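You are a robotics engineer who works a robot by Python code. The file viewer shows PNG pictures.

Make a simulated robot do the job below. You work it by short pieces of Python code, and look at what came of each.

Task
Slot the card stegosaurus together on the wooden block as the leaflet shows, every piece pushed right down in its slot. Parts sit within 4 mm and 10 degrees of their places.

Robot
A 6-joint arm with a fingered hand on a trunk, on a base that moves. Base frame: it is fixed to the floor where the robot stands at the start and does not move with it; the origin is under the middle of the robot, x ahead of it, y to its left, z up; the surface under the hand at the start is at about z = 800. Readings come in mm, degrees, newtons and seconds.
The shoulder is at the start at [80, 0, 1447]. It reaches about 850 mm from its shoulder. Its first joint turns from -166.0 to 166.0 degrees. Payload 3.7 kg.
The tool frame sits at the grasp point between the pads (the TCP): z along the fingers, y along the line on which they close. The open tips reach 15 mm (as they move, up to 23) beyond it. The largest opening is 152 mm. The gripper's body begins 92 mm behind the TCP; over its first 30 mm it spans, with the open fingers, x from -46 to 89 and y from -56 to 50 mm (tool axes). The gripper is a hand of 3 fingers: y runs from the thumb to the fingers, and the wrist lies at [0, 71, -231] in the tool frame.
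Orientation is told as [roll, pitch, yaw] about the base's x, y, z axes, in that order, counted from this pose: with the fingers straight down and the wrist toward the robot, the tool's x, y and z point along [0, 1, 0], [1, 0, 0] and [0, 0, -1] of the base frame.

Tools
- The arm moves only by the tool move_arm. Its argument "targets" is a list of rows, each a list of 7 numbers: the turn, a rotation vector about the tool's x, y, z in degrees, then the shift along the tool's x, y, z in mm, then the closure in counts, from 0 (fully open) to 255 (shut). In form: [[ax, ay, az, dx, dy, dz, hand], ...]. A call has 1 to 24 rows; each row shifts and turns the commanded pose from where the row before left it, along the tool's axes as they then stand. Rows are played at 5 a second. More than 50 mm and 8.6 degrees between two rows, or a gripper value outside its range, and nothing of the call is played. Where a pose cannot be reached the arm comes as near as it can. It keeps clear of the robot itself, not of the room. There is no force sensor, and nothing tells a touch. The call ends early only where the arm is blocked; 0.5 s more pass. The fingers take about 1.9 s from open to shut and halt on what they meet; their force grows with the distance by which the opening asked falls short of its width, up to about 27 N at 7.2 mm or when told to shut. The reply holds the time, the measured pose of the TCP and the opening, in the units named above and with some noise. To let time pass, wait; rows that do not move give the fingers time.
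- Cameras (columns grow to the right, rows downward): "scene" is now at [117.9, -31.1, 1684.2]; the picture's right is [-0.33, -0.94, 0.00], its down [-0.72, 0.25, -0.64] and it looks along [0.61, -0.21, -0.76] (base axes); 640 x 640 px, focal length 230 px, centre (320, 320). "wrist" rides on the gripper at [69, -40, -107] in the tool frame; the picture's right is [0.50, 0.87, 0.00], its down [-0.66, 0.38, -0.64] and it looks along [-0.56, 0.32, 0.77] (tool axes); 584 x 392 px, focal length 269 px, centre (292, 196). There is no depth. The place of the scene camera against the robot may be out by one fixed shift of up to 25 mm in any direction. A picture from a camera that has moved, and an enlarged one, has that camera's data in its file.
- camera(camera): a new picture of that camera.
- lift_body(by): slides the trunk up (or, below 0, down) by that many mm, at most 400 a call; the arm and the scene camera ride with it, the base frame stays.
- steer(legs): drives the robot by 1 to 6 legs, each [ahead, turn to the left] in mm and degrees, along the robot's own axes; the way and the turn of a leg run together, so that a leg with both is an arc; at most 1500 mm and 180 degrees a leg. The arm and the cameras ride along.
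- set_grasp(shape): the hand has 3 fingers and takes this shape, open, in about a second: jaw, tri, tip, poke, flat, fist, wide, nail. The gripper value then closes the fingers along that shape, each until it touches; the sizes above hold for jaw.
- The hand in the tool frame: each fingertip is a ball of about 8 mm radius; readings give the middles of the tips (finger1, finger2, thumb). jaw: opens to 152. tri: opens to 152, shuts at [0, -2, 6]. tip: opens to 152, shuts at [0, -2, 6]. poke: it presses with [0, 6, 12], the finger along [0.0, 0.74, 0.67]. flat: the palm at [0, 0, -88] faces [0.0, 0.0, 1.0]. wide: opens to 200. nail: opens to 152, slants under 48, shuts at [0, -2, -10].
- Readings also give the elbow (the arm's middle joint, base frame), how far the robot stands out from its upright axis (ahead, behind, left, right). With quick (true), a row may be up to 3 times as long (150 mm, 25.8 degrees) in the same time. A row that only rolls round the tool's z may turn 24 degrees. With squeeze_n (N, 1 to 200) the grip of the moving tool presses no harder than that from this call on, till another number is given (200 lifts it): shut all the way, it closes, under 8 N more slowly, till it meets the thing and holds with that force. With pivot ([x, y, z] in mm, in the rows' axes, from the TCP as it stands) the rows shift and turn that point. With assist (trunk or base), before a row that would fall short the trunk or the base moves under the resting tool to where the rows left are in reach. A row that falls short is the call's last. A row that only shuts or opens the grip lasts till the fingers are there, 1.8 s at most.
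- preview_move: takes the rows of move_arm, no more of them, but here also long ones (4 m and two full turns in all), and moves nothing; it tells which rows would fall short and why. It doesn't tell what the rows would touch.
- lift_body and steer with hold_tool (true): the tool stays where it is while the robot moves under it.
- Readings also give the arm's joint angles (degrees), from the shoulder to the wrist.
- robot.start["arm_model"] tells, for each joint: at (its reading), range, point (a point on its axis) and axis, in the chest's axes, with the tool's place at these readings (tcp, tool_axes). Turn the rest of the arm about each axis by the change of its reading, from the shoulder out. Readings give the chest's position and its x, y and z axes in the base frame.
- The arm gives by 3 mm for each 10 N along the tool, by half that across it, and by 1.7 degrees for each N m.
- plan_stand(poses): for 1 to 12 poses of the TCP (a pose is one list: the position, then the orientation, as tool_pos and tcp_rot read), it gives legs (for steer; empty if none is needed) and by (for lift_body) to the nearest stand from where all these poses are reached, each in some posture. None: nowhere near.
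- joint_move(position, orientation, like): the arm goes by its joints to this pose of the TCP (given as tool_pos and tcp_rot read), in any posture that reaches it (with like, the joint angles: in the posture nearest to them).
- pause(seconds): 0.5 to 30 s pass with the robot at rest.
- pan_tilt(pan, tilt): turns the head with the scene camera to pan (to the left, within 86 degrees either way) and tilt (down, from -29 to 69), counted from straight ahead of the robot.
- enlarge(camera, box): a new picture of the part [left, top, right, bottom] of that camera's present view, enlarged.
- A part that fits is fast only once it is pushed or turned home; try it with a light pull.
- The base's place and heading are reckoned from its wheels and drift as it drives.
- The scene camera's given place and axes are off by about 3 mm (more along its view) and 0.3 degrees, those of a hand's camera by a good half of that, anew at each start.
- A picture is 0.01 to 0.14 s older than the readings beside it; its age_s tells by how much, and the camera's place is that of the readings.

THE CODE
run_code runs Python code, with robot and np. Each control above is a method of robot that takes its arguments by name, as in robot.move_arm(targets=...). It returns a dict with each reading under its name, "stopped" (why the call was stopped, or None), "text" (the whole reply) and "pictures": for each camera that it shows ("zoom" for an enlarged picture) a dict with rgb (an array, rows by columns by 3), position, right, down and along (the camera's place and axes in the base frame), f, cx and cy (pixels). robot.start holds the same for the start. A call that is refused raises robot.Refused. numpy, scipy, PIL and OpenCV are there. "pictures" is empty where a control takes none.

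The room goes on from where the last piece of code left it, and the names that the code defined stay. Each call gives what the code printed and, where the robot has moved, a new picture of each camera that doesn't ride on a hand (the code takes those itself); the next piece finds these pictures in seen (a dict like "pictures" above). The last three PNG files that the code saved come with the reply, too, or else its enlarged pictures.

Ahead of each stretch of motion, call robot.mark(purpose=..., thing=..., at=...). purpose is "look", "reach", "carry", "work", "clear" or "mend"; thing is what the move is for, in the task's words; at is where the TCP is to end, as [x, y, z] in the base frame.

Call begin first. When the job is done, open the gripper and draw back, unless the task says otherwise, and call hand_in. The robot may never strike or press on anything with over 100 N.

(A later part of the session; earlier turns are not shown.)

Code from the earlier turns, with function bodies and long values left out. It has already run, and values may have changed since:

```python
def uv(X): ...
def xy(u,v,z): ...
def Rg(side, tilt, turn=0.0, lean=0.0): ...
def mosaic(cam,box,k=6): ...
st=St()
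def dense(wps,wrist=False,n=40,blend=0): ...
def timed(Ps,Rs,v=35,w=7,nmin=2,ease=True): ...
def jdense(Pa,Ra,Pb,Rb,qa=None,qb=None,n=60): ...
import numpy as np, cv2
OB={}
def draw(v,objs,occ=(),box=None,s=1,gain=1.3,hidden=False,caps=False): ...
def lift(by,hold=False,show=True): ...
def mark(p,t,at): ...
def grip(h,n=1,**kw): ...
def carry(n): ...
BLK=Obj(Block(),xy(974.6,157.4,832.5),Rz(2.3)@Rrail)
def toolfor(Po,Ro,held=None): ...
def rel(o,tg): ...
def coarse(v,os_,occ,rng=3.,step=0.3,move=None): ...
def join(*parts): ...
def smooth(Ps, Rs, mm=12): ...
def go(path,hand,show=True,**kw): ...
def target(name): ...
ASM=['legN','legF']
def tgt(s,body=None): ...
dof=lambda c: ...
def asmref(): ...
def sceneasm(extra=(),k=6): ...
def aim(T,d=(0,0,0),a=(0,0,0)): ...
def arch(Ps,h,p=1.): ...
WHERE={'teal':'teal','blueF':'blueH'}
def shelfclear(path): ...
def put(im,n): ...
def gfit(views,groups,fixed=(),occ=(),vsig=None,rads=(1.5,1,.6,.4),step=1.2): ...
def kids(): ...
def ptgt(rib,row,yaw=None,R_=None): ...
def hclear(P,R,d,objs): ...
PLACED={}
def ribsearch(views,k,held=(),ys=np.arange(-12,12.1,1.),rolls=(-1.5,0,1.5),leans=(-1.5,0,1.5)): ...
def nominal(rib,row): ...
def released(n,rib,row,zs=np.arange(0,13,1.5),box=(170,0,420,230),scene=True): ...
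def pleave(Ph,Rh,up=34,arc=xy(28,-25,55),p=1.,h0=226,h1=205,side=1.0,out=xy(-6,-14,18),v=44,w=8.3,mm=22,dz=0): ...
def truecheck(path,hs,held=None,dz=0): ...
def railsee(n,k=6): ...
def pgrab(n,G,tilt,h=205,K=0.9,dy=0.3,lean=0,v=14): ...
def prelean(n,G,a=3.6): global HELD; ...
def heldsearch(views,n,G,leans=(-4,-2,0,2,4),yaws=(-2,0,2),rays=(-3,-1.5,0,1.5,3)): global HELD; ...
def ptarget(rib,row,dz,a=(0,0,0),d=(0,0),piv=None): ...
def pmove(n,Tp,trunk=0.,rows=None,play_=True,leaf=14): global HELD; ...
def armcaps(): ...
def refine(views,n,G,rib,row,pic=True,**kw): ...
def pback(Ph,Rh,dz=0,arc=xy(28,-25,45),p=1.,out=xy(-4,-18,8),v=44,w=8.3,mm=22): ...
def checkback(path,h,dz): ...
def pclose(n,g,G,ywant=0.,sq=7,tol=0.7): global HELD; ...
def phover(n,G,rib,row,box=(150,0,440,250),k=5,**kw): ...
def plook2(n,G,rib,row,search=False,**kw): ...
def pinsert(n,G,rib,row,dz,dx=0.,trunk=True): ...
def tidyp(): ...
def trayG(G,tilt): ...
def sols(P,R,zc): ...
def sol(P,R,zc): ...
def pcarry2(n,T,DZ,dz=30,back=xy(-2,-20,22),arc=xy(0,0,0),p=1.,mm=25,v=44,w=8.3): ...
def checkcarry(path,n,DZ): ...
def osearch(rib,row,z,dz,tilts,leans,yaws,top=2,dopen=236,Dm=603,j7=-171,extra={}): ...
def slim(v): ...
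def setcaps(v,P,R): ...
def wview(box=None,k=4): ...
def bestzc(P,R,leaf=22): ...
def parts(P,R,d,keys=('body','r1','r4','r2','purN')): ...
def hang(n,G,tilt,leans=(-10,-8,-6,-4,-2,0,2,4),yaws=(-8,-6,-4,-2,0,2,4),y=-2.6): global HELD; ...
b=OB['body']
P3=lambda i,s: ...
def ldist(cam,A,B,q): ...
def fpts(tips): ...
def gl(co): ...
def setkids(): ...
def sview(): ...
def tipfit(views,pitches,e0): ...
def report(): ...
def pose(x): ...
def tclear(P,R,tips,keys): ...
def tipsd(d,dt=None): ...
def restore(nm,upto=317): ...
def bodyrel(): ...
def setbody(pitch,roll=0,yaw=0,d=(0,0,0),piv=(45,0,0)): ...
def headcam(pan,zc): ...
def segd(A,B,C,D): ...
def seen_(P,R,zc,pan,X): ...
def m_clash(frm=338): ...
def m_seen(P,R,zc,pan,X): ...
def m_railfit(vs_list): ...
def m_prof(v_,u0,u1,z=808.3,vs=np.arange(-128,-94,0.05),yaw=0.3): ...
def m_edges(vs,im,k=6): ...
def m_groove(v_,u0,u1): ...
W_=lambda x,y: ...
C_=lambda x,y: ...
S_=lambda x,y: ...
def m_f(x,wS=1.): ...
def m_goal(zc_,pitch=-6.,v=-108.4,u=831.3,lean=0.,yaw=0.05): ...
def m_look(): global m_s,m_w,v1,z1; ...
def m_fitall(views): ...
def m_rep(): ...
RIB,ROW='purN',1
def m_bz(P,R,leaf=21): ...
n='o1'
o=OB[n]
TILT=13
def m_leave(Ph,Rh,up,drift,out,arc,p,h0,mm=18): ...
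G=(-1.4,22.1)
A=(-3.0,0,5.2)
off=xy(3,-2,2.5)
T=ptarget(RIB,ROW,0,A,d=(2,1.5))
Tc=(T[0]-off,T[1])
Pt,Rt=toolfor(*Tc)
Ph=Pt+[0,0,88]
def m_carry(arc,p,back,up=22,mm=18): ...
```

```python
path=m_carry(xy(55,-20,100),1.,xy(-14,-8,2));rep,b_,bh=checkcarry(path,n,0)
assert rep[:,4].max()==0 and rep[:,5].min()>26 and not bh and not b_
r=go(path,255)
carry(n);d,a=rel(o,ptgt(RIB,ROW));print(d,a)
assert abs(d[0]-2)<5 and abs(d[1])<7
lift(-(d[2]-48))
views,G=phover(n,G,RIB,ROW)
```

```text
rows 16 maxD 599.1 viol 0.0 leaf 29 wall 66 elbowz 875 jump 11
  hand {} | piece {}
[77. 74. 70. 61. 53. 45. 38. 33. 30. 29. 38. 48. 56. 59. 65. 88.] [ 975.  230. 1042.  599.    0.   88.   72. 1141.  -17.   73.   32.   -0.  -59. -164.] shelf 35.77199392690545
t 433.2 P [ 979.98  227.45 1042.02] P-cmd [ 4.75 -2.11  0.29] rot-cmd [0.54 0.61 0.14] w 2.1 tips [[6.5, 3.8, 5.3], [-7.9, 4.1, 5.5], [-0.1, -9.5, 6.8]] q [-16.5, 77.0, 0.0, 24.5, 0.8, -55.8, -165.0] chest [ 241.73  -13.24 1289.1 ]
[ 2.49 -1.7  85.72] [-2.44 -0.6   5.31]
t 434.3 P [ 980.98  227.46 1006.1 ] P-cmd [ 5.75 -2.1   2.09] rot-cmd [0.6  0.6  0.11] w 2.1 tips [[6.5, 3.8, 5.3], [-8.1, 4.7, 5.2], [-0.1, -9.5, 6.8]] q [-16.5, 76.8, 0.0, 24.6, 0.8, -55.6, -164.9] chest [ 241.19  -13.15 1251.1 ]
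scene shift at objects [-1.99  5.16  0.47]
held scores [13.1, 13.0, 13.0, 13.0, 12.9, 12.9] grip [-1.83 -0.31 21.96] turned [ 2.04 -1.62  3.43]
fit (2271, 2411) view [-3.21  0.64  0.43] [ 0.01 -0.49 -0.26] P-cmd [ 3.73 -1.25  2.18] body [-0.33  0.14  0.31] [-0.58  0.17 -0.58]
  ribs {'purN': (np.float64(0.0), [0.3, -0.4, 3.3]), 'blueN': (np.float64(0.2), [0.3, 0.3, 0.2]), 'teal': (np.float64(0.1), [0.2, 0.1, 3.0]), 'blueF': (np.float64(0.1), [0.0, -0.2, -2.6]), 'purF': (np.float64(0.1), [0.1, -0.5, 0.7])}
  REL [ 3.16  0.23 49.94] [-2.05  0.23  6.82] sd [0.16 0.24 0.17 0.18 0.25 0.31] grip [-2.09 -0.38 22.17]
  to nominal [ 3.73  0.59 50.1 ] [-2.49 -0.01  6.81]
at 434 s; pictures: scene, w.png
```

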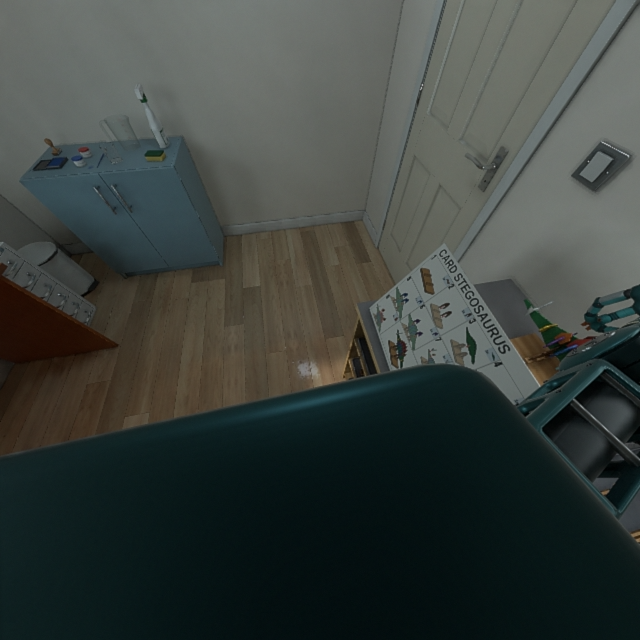

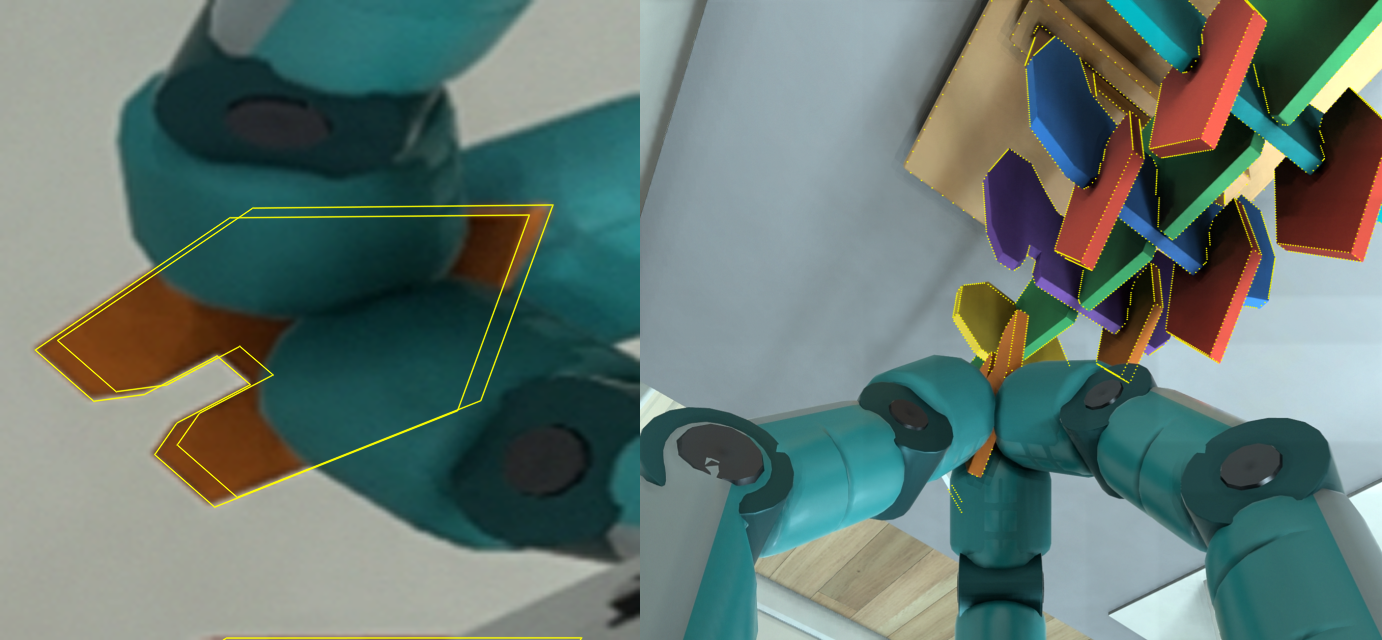

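```python
objs={k:OB[k] for k in ASM};A=(-2.05,0.2,6.8)
for dz_ in (9,10,11):
    P,R=toolfor(*ptarget(RIB,ROW,dz_,A,d=(0.3,0)));print(dz_,[float(q) for q in sol(P,R,st.chest[2]-(49.9-dz_))[:3]],parts(P,R,8.6,('body','r1','r4','o2')),parts(P,R,dof(241),('body','r1','r4','o2')))
pmove(n,ptarget(RIB,ROW,26.5,A,d=(0.4,0.1)),trunk=23.4)
views=plook2(n,G,RIB,ROW,search=True)
```

```text
9 [602.5, 25.0, -164.7] {'body': -0.8, 'r1': 1.0, 'r4': -0.9, 'o2': 11.1} {'body': -3.2, 'r1': 0.6, 'r4': -0.8, 'o2': 10.6}
10 [602.5, 26.0, -164.7] {'body': -0.1, 'r1': 1.1, 'r4': -0.8, 'o2': 11.4} {'body': -2.4, 'r1': 0.8, 'r4': -0.8, 'o2': 10.8}
11 [602.5, 27.0, -164.7] {'body': 0.8, 'r1': 1.3, 'r4': -0.5, 'o2': 11.6} {'body': -1.6, 'r1': 0.9, 'r4': -0.8, 'o2': 11.2}
  rows 1 maxD 599.4 viol 0.0 leaf 53 wall 71 elbowz 1104 jump 0
  shift [ 0.67 -2.69 -0.05] turn 0.0 end: D 602 margin 7.3 leaf 40 hand (5.5, 'r4', 4)
t 436.1 P [981.01 224.36 983.11] P-cmd [ 5.12 -2.51  2.55] rot-cmd [ 0.55  0.65 -0.04] w 1.9 tips [[7.1, 4.3, 6.4], [-8.1, 4.7, 5.2], [-0.1, -9.5, 6.8]] q [-16.2, 77.6, 0.0, 23.0, 1.0, -54.7, -165.2] chest [ 242.39  -15.45 1226.9 ]
scene shift at objects [-1.31  5.42  0.19]
fit (2044, 2182) view [-1.7   1.79 -0.31] [-0.04 -0.43  0.07] P-cmd [ 4.02 -0.82  1.86] body [-0.27  0.95  0.31] [-0.36  0.27 -0.55]
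  ribs {'purN': (np.float64(-0.1), [0.4, -0.5, 3.5]), 'blueN': (np.float64(0.2), [0.3, 0.1, 0.3]), 'teal': (np.float64(0.0), [0.3, 0.1, 3.1]), 'blueF': (np.float64(0.1), [0.0, -0.2, -2.9]), 'purF': (np.float64(0.1), [0.1, -0.5, 0.7])}
  REL [ 0.82 -0.9  26.35] [-2.28 -0.32  6.58] sd [0.13 0.23 0.16 0.17 0.22 0.26] grip [-2.05 -0.37 22.24]
  to nominal [ 1.49 -0.65 26.44] [-2.81 -0.67  6.58]
at 436 s; pictures: scene, w.png
```

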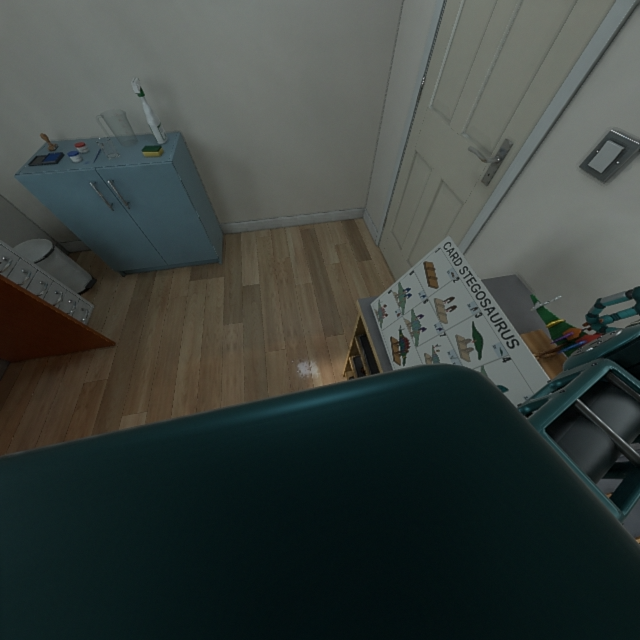

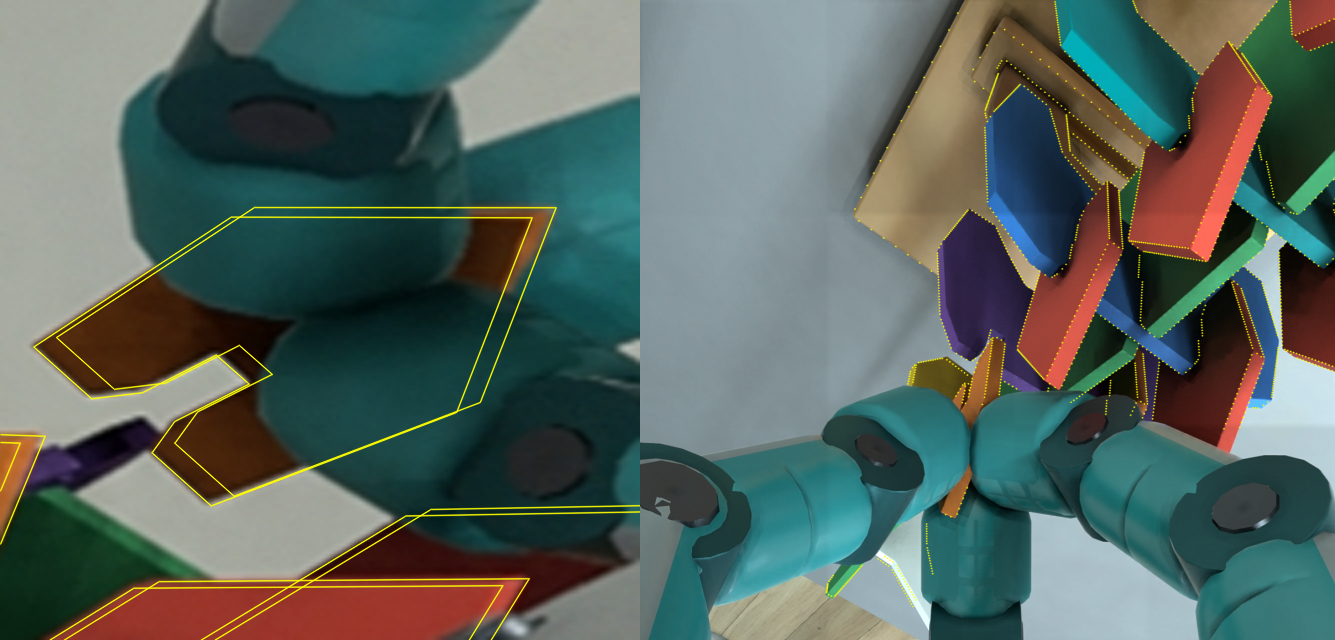

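```python
mark('work','orange plate',st.P-[0,0,16])
d,a=rel(o,ptgt(RIB,ROW))
pmove(n,ptarget(RIB,ROW,14.5,a,d=(0.35,0.0)),trunk=d[2]-14.5)
views=plook2(n,G,RIB,ROW,search=['purN','blueN'])
```

```text
rows 1 maxD 598.2 viol 0.0 leaf 27 wall 72 elbowz 1076 jump 0
  shift [-0.69 -0.48 -0.01] turn 0.0 end: D 602 margin 7.4 leaf 27 hand (1.0, 'r4', 1)
t 437.8 P [981.65 223.37 970.  ] P-cmd [ 6.45 -3.02  1.31] rot-cmd [0.6  0.54 0.07] w 1.6 tips [[6.2, 3.6, 6.4], [-8.5, 3.3, 4.9], [-0.1, -9.5, 6.8]] q [-16.2, 76.7, 0.0, 25.0, 1.0, -55.9, -165.3] chest [ 241.82  -13.22 1216.6 ]
scene shift at objects [-2.65  5.32  0.28]
fit (1871, 2005) view [-2.88  1.92  0.89] [-0.04 -0.27 -0.09] P-cmd [ 4.14 -1.11  1.94] body [-0.43  1.03  0.3 ] [-0.33  0.41 -0.55]
  ribs {'purN': (np.float64(0.0), [0.4, -0.8, 3.6]), 'blueN': (np.float64(0.2), [0.5, -0.0, 0.3]), 'teal': (np.float64(-0.0), [0.5, 0.0, 3.0]), 'blueF': (np.float64(0.1), [0.0, -0.2, -3.0]), 'purF': (np.float64(0.1), [0.1, -0.5, 0.7])}
  REL [ 0.1  -0.26 14.25] [-2.2  -0.24  6.28] sd [0.13 0.21 0.21 0.19 0.31 0.31] grip [-2.25 -0.43 22.55]
  to nominal [ 0.96 -0.03 14.5 ] [-3.03 -0.62  6.27]
at 438 s; pictures: scene, w.png
```

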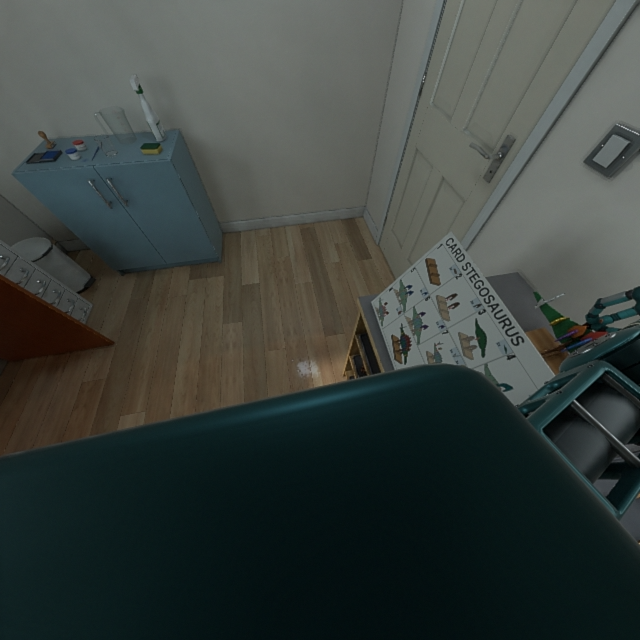

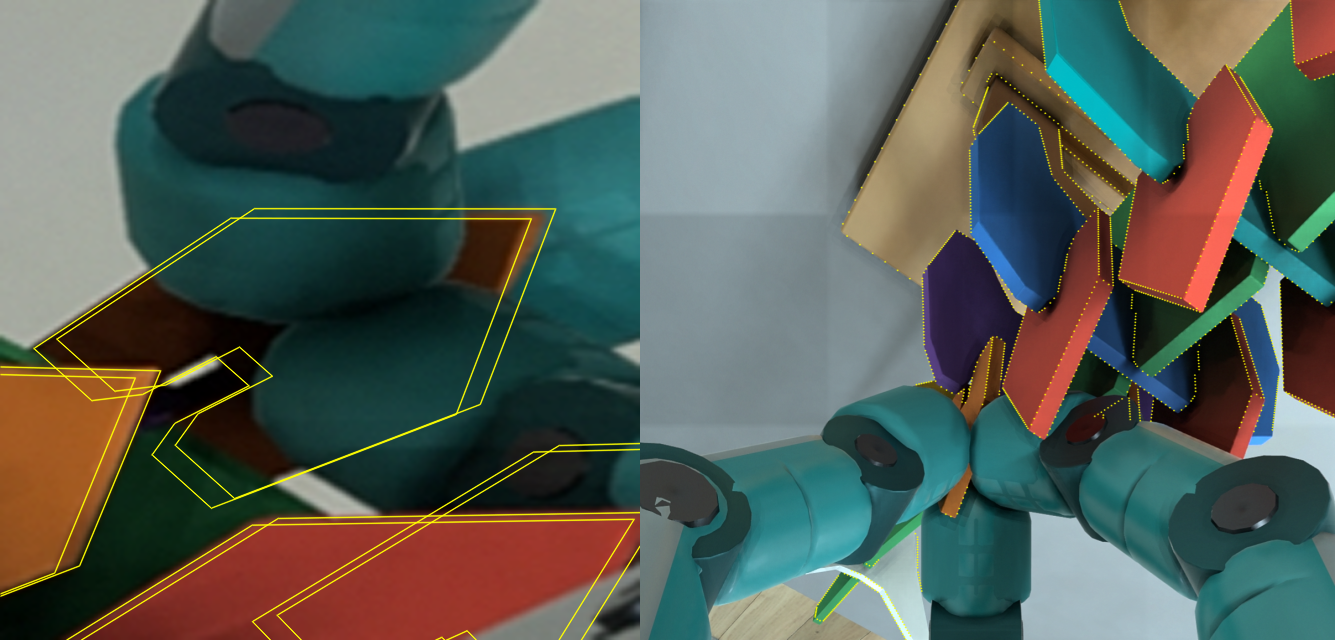

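```python
lift(-4.2);carry(n)
views=plook2(n,G,RIB,ROW,search=['purN','blueN'])
objs={k:OB[k] for k in ASM};print(parts(st.P,st.R,8.6,('body','r1','r4','o2')),parts(st.P,st.R,dof(240),('body','r1','r4','o2')))
```

```text
t 438.6 P [981.97 223.66 965.13] P-cmd [ 6.77 -2.73  0.64] rot-cmd [0.48 0.55 0.05] w 1.4 tips [[5.7, 3.7, 7.3], [-8.5, 3.3, 4.9], [-0.1, -9.5, 6.8]] q [-16.2, 76.9, 0.0, 24.5, 1.0, -55.5, -165.3] chest [ 242.58  -14.39 1212.8 ]
scene shift at objects [-1.83  5.44 -0.22]
fit (1847, 1994) view [-2.91  1.73  1.03] [ 0.04 -0.29 -0.07] P-cmd [ 4.41 -0.89  1.52] body [-0.34  1.04  0.25] [-0.28  0.51 -0.52]
  ribs {'purN': (np.float64(-0.0), [0.4, -1.0, 4.0]), 'blueN': (np.float64(0.1), [0.5, -0.2, 0.2]), 'teal': (np.float64(-0.1), [0.6, -0.0, 3.0]), 'blueF': (np.float64(0.1), [0.1, -0.2, -3.2]), 'purF': (np.float64(0.1), [0.1, -0.5, 0.7])}
  REL [ 0.04 -0.54  9.78] [-2.06 -0.16  6.21] sd [0.14 0.21 0.23 0.19 0.32 0.32] grip [-2.34 -0.44 22.52]
  to nominal [ 1.03 -0.27 10.06] [-3.07 -0.55  6.2 ]
{'body': 0.0, 'r1': 1.7, 'r4': -1.0, 'o2': 11.7} {'body': -2.5, 'r1': 1.3, 'r4': -1.0, 'o2': 11.1}
at 439 s; pictures: scene, w.png
```

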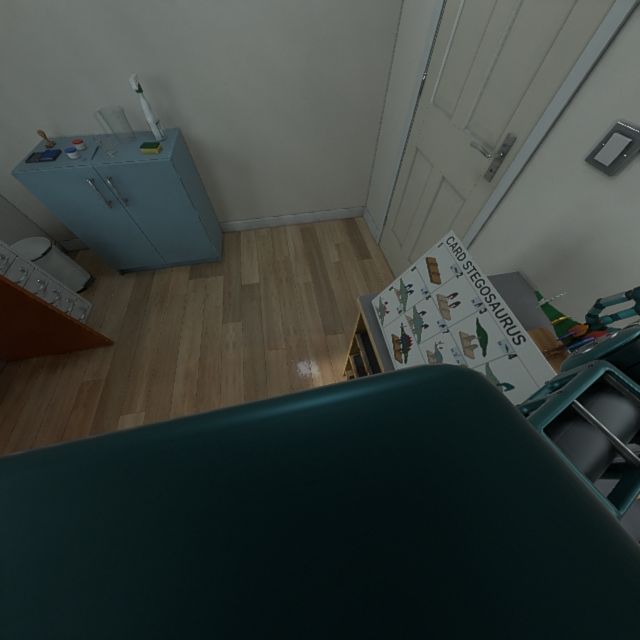

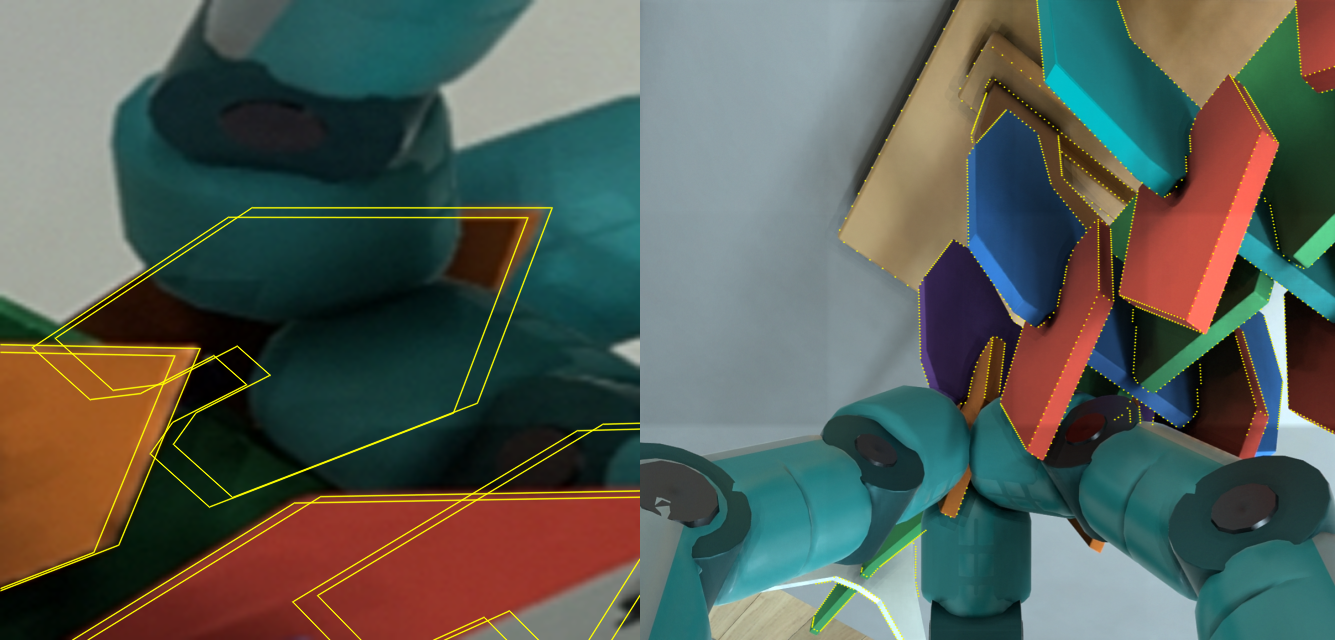

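```python
mark('clear','orange plate',st.Pc+[0,0,70]);r=grip(240);views=released(n,RIB,ROW)
```

```text
t 439.9 P [981.95 223.66 965.04] P-cmd [ 6.75 -2.74  0.54] rot-cmd [0.48 0.56 0.05] w 9.1 tips [[10.8, 5.4, 7.4], [-10.4, 6.0, 5.7], [0.3, -14.6, 6.8]] q [-16.2, 76.8, 0.0, 24.5, 1.0, -55.5, -165.3] chest [ 242.58  -14.39 1212.8 ]
scene shift at objects [-4.39  5.24  1.46]
fit (1817, 2000) view [-3.06  2.75  0.88] [-0.17 -0.31 -0.08] P-cmd [ 4.31 -0.21  0.94] body [-0.47  1.07  0.23] [-0.56  0.75 -0.56]
  ribs {'purN': (np.float64(-0.1), [0.5, -0.1, 3.2]), 'blueN': (np.float64(0.2), [0.5, -0.0, 0.3]), 'teal': (np.float64(-0.1), [0.5, -0.1, 3.0]), 'blueF': (np.float64(0.1), [0.1, -0.2, -3.2]), 'purF': (np.float64(0.1), [0.1, -0.5, 0.7])}
scores [12.3, 12.2, 12.2, 12.2] o1 REL [-0.06 -0.07  0.14] [-1.91  0.73 -0.27] to nominal [ 0.69 -0.17  0.11] [-2.03  0.23 -0.28]
at 440 s; pictures: scene, w.png, s.png
```

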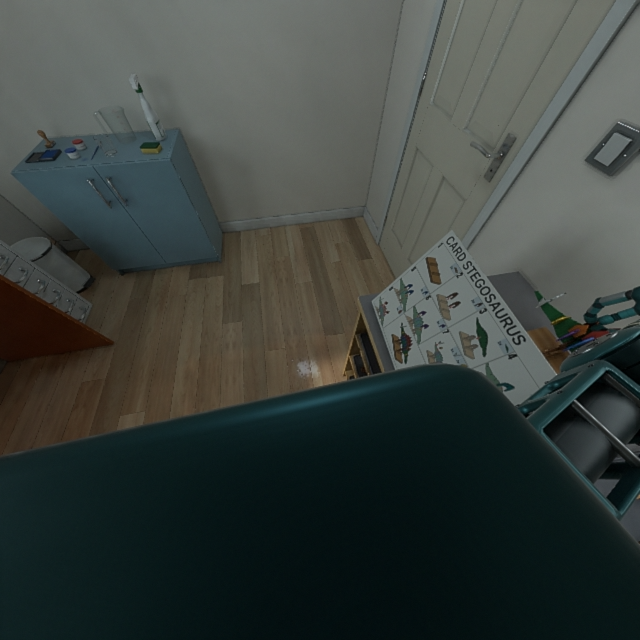

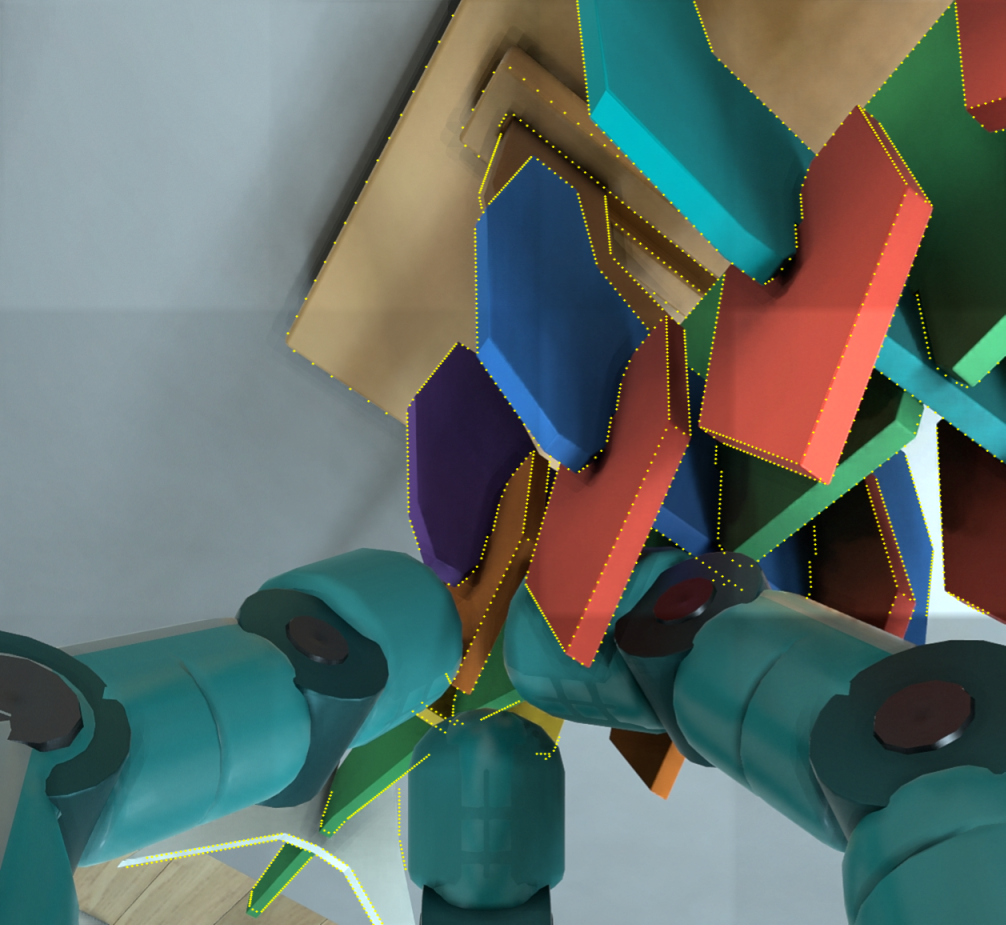

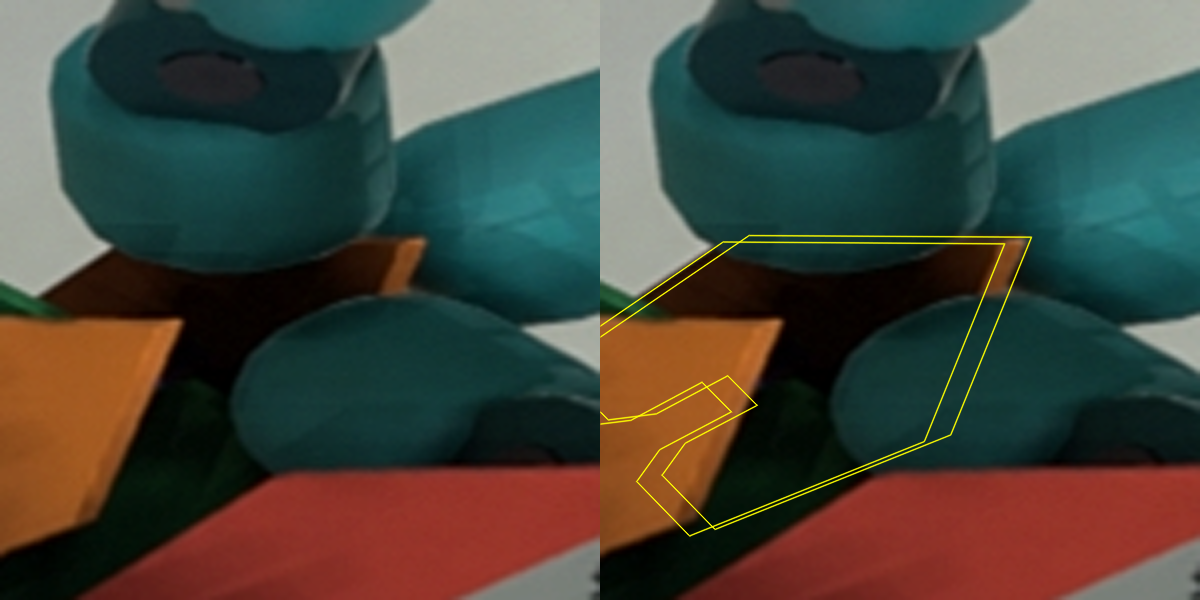

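```python
for k in ('r4','r1','o1','body'): print(k,[hclear(st.P+[0,0,z_],st.R,dof(240),{k:OB[k]})[0] for z_ in range(0,36,4)])
assert shelfclear([(st.P+[0,0,76],st.R)])>30
lift(76)
m_w=wview([150,0,480,230],4);put(draw(m_w,[],gain=1.5),'a.png')
```

```text
r4 [-1.1, -0.9, 0.0, 1.1, 2.4, 3.8, 5.3, 7.0, 10.0]
r1 [1.3, 1.9, 2.9, 4.4, 6.5, 8.9, 11.8, 14.8, 17.4]
o1 [-0.0, 1.0, 3.2, 6.0, 9.3, 12.8, 16.5, 20.2, 24.0]
body [-2.6, 0.8, 4.6, 8.5, 12.3, 16.3, 20.2, 24.2, 28.1]
t 441.7 P [ 981.25  224.17 1040.53] P-cmd [ 6.05 -2.22  0.03] rot-cmd [0.5  0.63 0.09] w 7.0 tips [[11.3, 6.0, 6.5], [-10.1, 5.6, 6.9], [-1.1, -13.6, 5.8]] q [-16.2, 77.0, 0.0, 24.4, 1.0, -55.7, -165.2] chest [ 241.67  -13.46 1285.1 ]
at 442 s; pictures: scene, a.png
```

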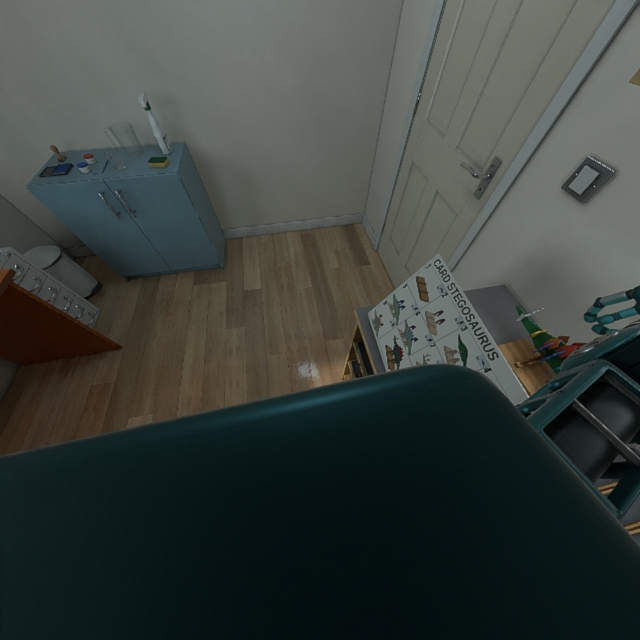

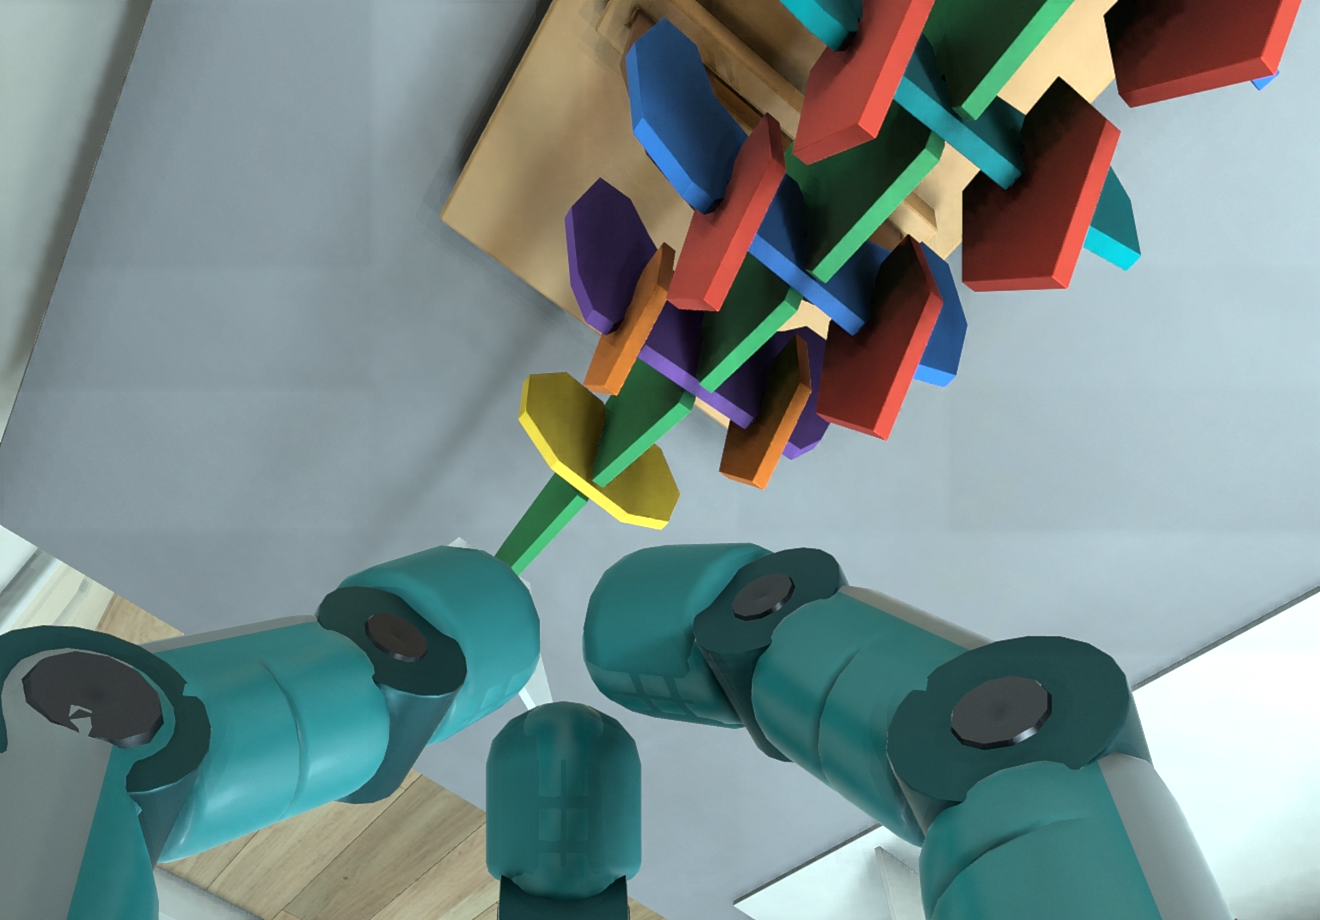

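```python
allo=list(asmref().values());P0_=[x.P.copy() for x in allo];d=coarse(m_w,allo,allo,4,0.4)
for x,p in zip(allo,P0_): x.P=p
m_w['e']=np.r_[-d,0,0,0];m_wf=m_w
Pe=xy(820,-90,1010);Re=Rg(1,10,turn=45)
Pj,Rj=jdense(st.Pc,st.Rc,Pe,Re)
for arc in (xy(0,0,15),xy(10,0,20)):
    path=timed(*smooth(arch(Pj,arc,1.),Rj,mm=15),v=44,w=8.3);hs=np.round(np.interp(np.arange(len(path)),[0,1,len(path)-1],[236,225,0])).astype(int).tolist()
    rep,b_,bh=truecheck(path,hs);print(np.round(rep[:,5]),round(shelfclear(path)),hs,[uv(q[0]).round().astype(int).tolist() for q in path])
```

```text
rows 11 maxD 595.4 viol 0.0 leaf 27 wall 71 elbowz 972 jump 8
  hand {} | piece 
[77. 64. 46. 33. 27. 31. 42. 56. 70. 79. 84.] 40 [236, 225, 200, 175, 150, 125, 100, 75, 50, 25, 0] [[976, 213, 1041], [977, 184, 1042], [973, 143, 1042], [965, 102, 1042], [951, 64, 1040], [933, 27, 1037], [911, -8, 1032], [884, -39, 1026], [854, -66, 1018], [831, -83, 1013], [820, -90, 1010]]
  rows 11 maxD 596.5 viol 0.0 leaf 34 wall 66 elbowz 972 jump 9
  hand {} | piece 
[80. 71. 56. 43. 34. 34. 43. 57. 70. 79. 84.] 36 [236, 225, 200, 175, 150, 125, 100, 75, 50, 25, 0] [[977, 213, 1041], [980, 183, 1043], [980, 141, 1045], [973, 100, 1046], [960, 60, 1045], [940, 23, 1041], [916, -11, 1035], [888, -41, 1028], [856, -67, 1019], [832, -83, 1013], [820, -90, 1010]]
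at 442 s; pictures: none, as the robot has not moved
```

```python
assert rep[:,4].max()==0 and rep[:,5].min()>30 and not b_
mark('clear','stegosaurus',Pe)
r=go(path,hs)
m_v=sceneasm();print(m_v['img'].shape)
m_fitall_src=None
def m_fitall(views):
    vs_g=[[2,2,2,.5,.5,.5] if w_['kind']!='scene' else [5,5,4,.4,.4,.6] for w_ in views]
    for k in [k for k in WHERE if k in ASM]: ribsearch(views,k,ys=rel(OB[k],tgt(WHERE[k]))[1][2]+np.arange(-4,4.1,1.))
    for it in range(2):
        groups=[([OB[k]],OB[k].P.copy(),OB[k].R.copy(),[.4,.4,1.,2,2,2.5]) for k in PLACED if k in ASM]
        groups+=[([OB[k]]+[OB[p] for p,q in PLACED.items() if q[0]==k and p in ASM],OB[k].P.copy(),OB[k].R.copy(),[.25,.25,.8,1,1,2]) for k in WHERE if k in ASM]
        groups+=[(kids(),b.P.copy(),b.R.copy(),[.7,.5,.7,.7,.5,.5])]+[([OB[k]],OB[k].P.copy(),OB[k].R.copy(),[.4,.4,.8,.7,.5,.5]) for k in ('legN','legF')]
        y,sd,cnt=gfit(views,groups,fixed=[BLK],vsig=vs_g,rads=(1.8,1.2,.8,.5) if it==0 else (.8,.5))
    print(cnt)
m_fitall([m_wf,m_v]);m_rep()
put(draw(m_v,[],gain=1.7,s=1.3),'a.png');put(draw(m_v,list(asmref().values()),gain=1.7,s=1.3),'b.png')
```

```text
t 444.4 P [ 825.98  -93.08 1011.13] P-cmd [ 5.98 -3.08  1.13] rot-cmd [0.26 0.39 0.04] w 89.1 tips [[44.1, 26.6, 6.4], [-44.8, 26.4, 5.7], [0.6, -54.0, 5.8]] q [9.4, 40.4, 0.0, 103.5, -16.5, -105.4, -149.6] chest [ 241.53  -13.79 1285.  ]
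scene shift at objects [-1.53  5.18  0.52]
(942, 942, 3)
(4030, 4300)
body [-0.4 -0.2 -0.3] [-1.3  0.3 -0.2]
legN [  0.2 -45.1  56.3] [ 0.3 -0.1  0.3] [974.6 122.8 888.9]
legF [ 0.3 44.9 56.6] [-0.   0.2  0.2] [969.8 212.7 889.2]
teal [-0.2  0.1  0.9] [0.4 1.4 2.9]
blueF [-0.   0.1  1.1] [ 0.3  0.2 -3. ]
blueN [ 0.6 -0.1  1.6] [ 0.4  1.3 -0.1]
purN [ 0.3 -0.3  1.5] [0.5 1.4 2.7]
purF [ 0.  -0.2  0.6] [ 0.2  0.3 -0.1]
yelN [-0.1  0.1  1.5] [ 0.1  1.2 -3.9]
spike [0.2 0.4 0.9] [ 0.5  1.3 -0.8]
yelF [0.  0.2 0.3] [ 0.4  0.3 -1.1]
r1 [-0.3 -0.3  1.8] [ 1.3 -0.4 -0. ]
r4 [-0.1 -0.7  1. ] [ 1.  -0.4 -0. ]
r2 [-1.1  0.1  1.9] [ 1.3 -0.3  2.9]
r5 [0.6 0.1 1.1] [ 1.1 -0.4  1.7]
r3 [0.7 0.3 1.5] [ 1.2 -0.2 -2.6]
r6 [-0.9  0.2  0.6] [ 0.9 -0.4  0.2]
o4 [0.2 0.3 1. ] [ 1.1 -0.2  0.5]
o3 [ 0.5  0.3 -0. ] [ 1.5 -0.4 -0.8]
o2 [-1.3 -0.5  1.9] [ 1.3 -0.4  0.3]
o1 [ 1.2 -0.2 -0.4] [ 0.8  0.  -0.2]
at 445 s; pictures: scene, a.png, b.png
```

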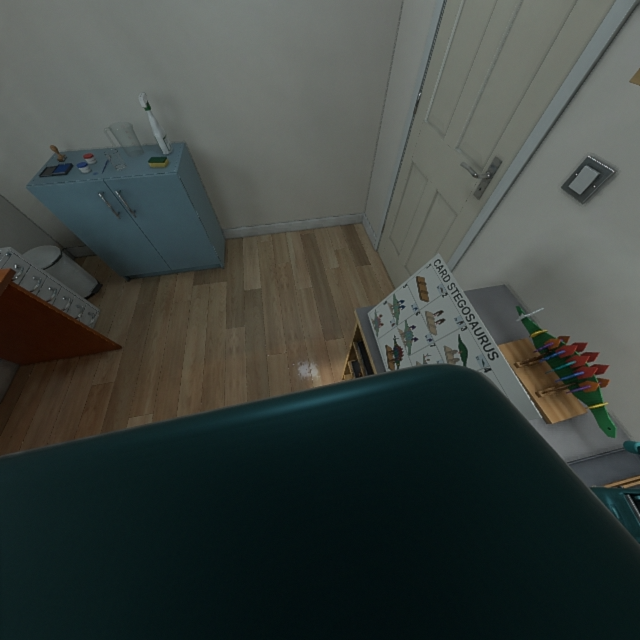

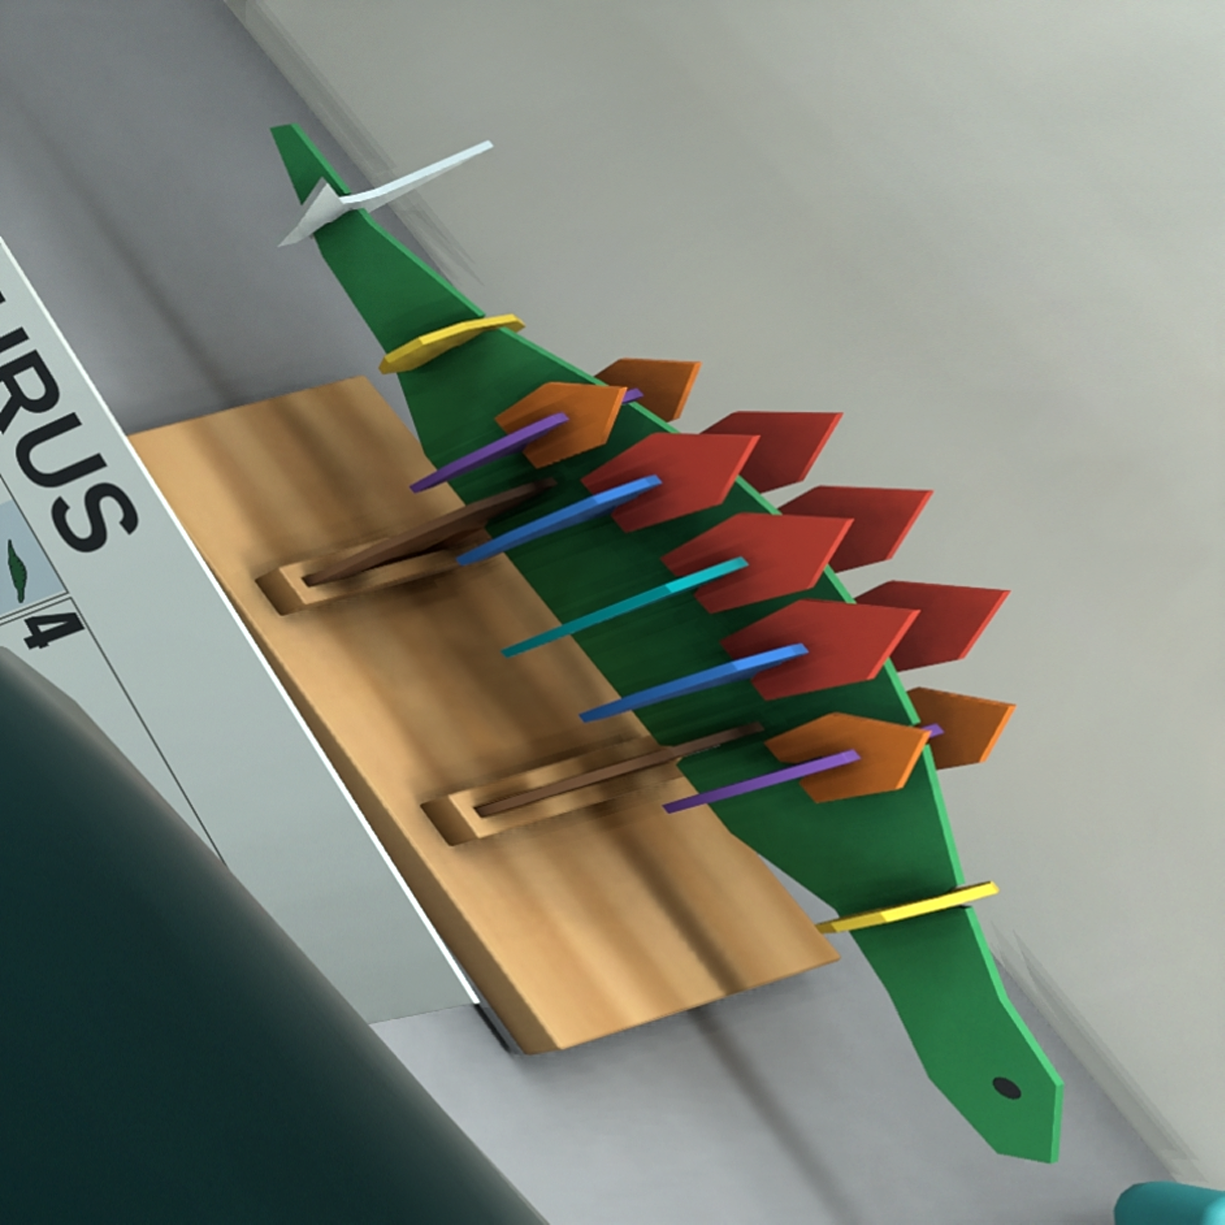

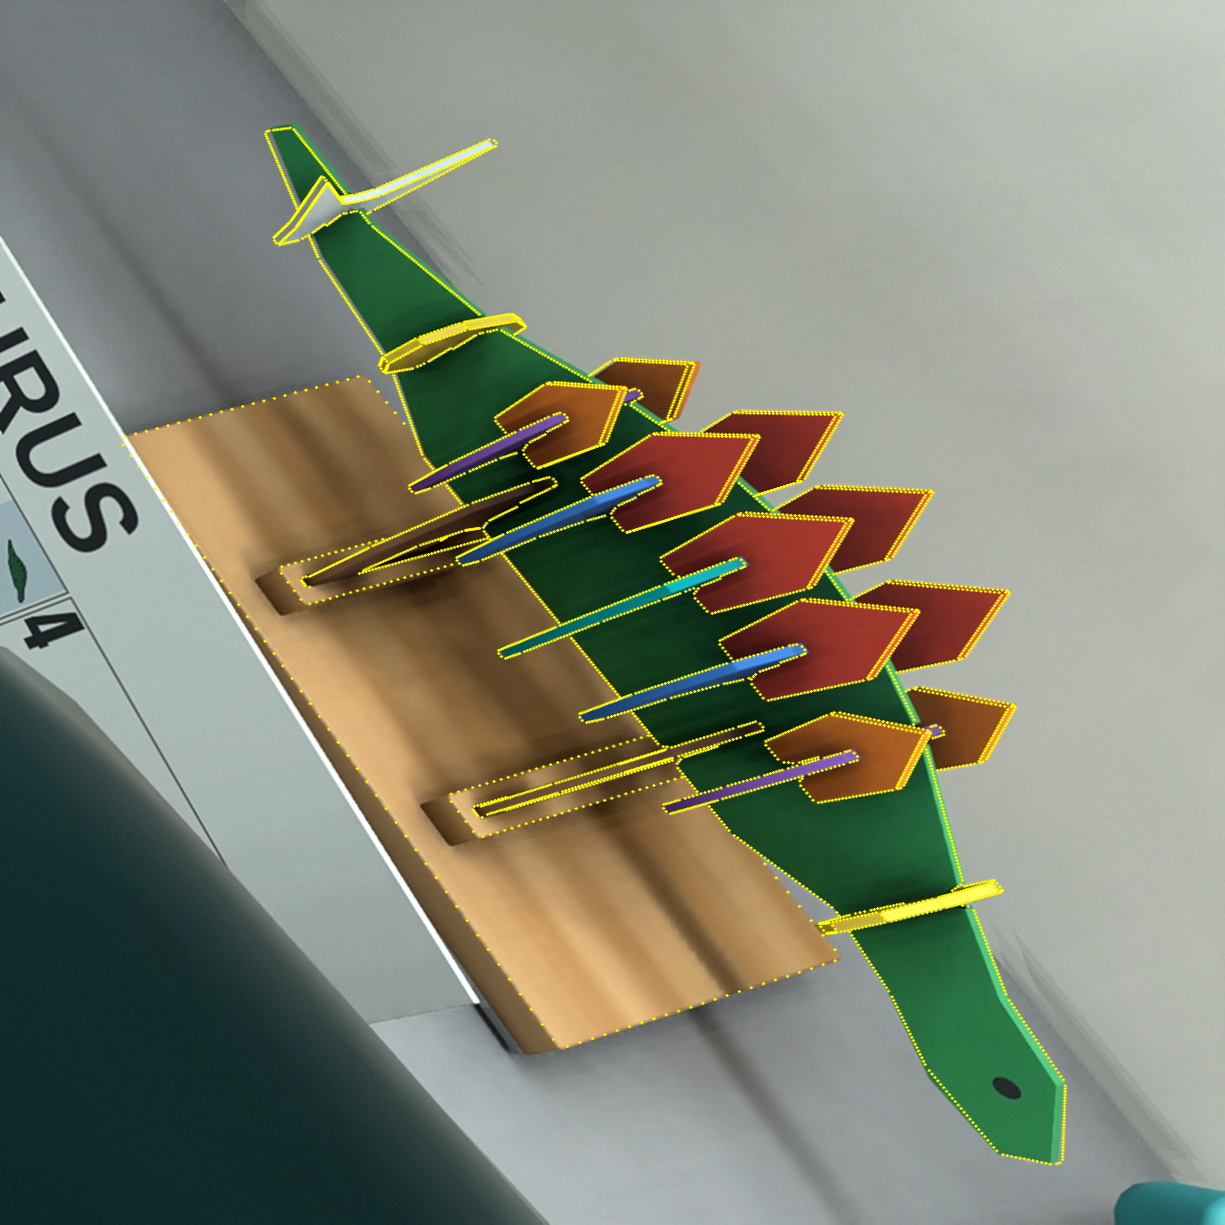

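```python
yw={k:rel(OB[k],tgt(WHERE[k]))[1][2] for k in WHERE if k in ASM};yp={p:rel(OB[p],nominal(*q))[1][2] for p,q in PLACED.items()}
b.P,b.R=aim(target('body'),(-0.2,0,0.2),(-0.2,0,-0.4))
for k in yw: OB[k].P,OB[k].R=aim(tgt(WHERE[k]),(0,0,0.1),(0,0,yw[k]))
for p,q in PLACED.items(): OB[p].P,OB[p].R=aim(ptgt(*q),(0,0,0.1),(0,0,yp[p]))
vs_g=[[2,2,2,.5,.5,.5],[5,5,4,.4,.4,.6]]
y,sd,cnt=gfit([m_wf,m_v],[(kids(),b.P.copy(),b.R.copy(),[.7,.5,.7,.7,.5,.5])],fixed=[BLK,OB['legN'],OB['legF']],vsig=vs_g,rads=(1.8,1.2,.8,.5));print(cnt)
for it in range(2):
    groups=[([OB[k]],OB[k].P.copy(),OB[k].R.copy(),[.4,.4,1.,2,2,2.5]) for k in PLACED if k in ASM]
    groups+=[([OB[k]]+[OB[p] for p,q in PLACED.items() if q[0]==k and p in ASM],OB[k].P.copy(),OB[k].R.copy(),[.25,.25,.8,1,1,2]) for k in WHERE if k in ASM]
    groups+=[(kids(),b.P.copy(),b.R.copy(),[.7,.5,.7,.7,.5,.5])]+[([OB[k]],OB[k].P.copy(),OB[k].R.copy(),[.4,.4,.8,.7,.5,.5]) for k in ('legN','legF')]
    y,sd,cnt=gfit([m_wf,m_v],groups,fixed=[BLK],vsig=vs_g,rads=(1.,.7,.5));print(cnt)
m_rep();print(len(ASM))
put(draw(m_v,list(asmref().values()),gain=1.7,s=1.3),'b.png')
p=mosaic('scene',[362,250,530,400],6);put(np.clip(np.rot90(p['rgb'],0)*1.5,0,255).astype(np.uint8),'a.png')
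r=robot.camera(camera='wrist');print(r['text'])
```

```text
(3208, 4067)
(4408, 4585)
(4404, 4584)
body [-0.2 -0.7 -0.1] [-0.1  0.  -0.4]
legN [  0.2 -45.1  56.2] [ 0.3 -0.1  0.3] [974.6 122.8 888.8]
legF [ 0.7 44.8 56.3] [ 0.1 -0.2  0. ] [970.2 212.6 888.9]
teal [-0.2  0.1 -0.2] [0.1 0.3 3.1]
blueF [-0.1  0.  -0.1] [ 0.  -0.1 -2.8]
blueN [ 0.4 -0.   0.1] [0.2 0.2 0.2]
purN [ 0.1 -0.3 -0.1] [0.2 0.3 2.9]
purF [-0.1 -0.3 -0.2] [-0.1  0.1  0.2]
yelN [-0.1  0.1 -0.3] [-0.1  0.  -3.7]
spike [ 0.1  0.5 -1.2] [ 0.3 -0.1 -0.6]
yelF [-0.  -0.  -0.3] [ 0.2  0.2 -0.9]
r1 [-0.3  0.  -0.1] [ 0.2 -0.1  0.2]
r4 [ 0.  -0.4 -0.3] [-0.1 -0.1  0.2]
r2 [-1.1  0.3  0. ] [ 0.2 -0.1  3.1]
r5 [ 0.8  0.3 -0.1] [-0.  -0.1  2. ]
r3 [ 0.7  0.3 -0.2] [ 0.   0.  -2.4]
r6 [-0.8  0.1 -0.5] [-0.1 -0.1  0.4]
o4 [ 0.   0.2 -0.5] [0.  0.1 0.7]
o3 [ 0.5  0.1 -0.9] [ 0.4 -0.  -0.7]
o2 [-1.3 -0.2 -0.2] [ 0.1 -0.1  0.5]
o1 [ 0.6 -0.3 -0.4] [-0.2 -0.   0.2]
21
taken
at 445 s; pictures: b.png, a.png
```

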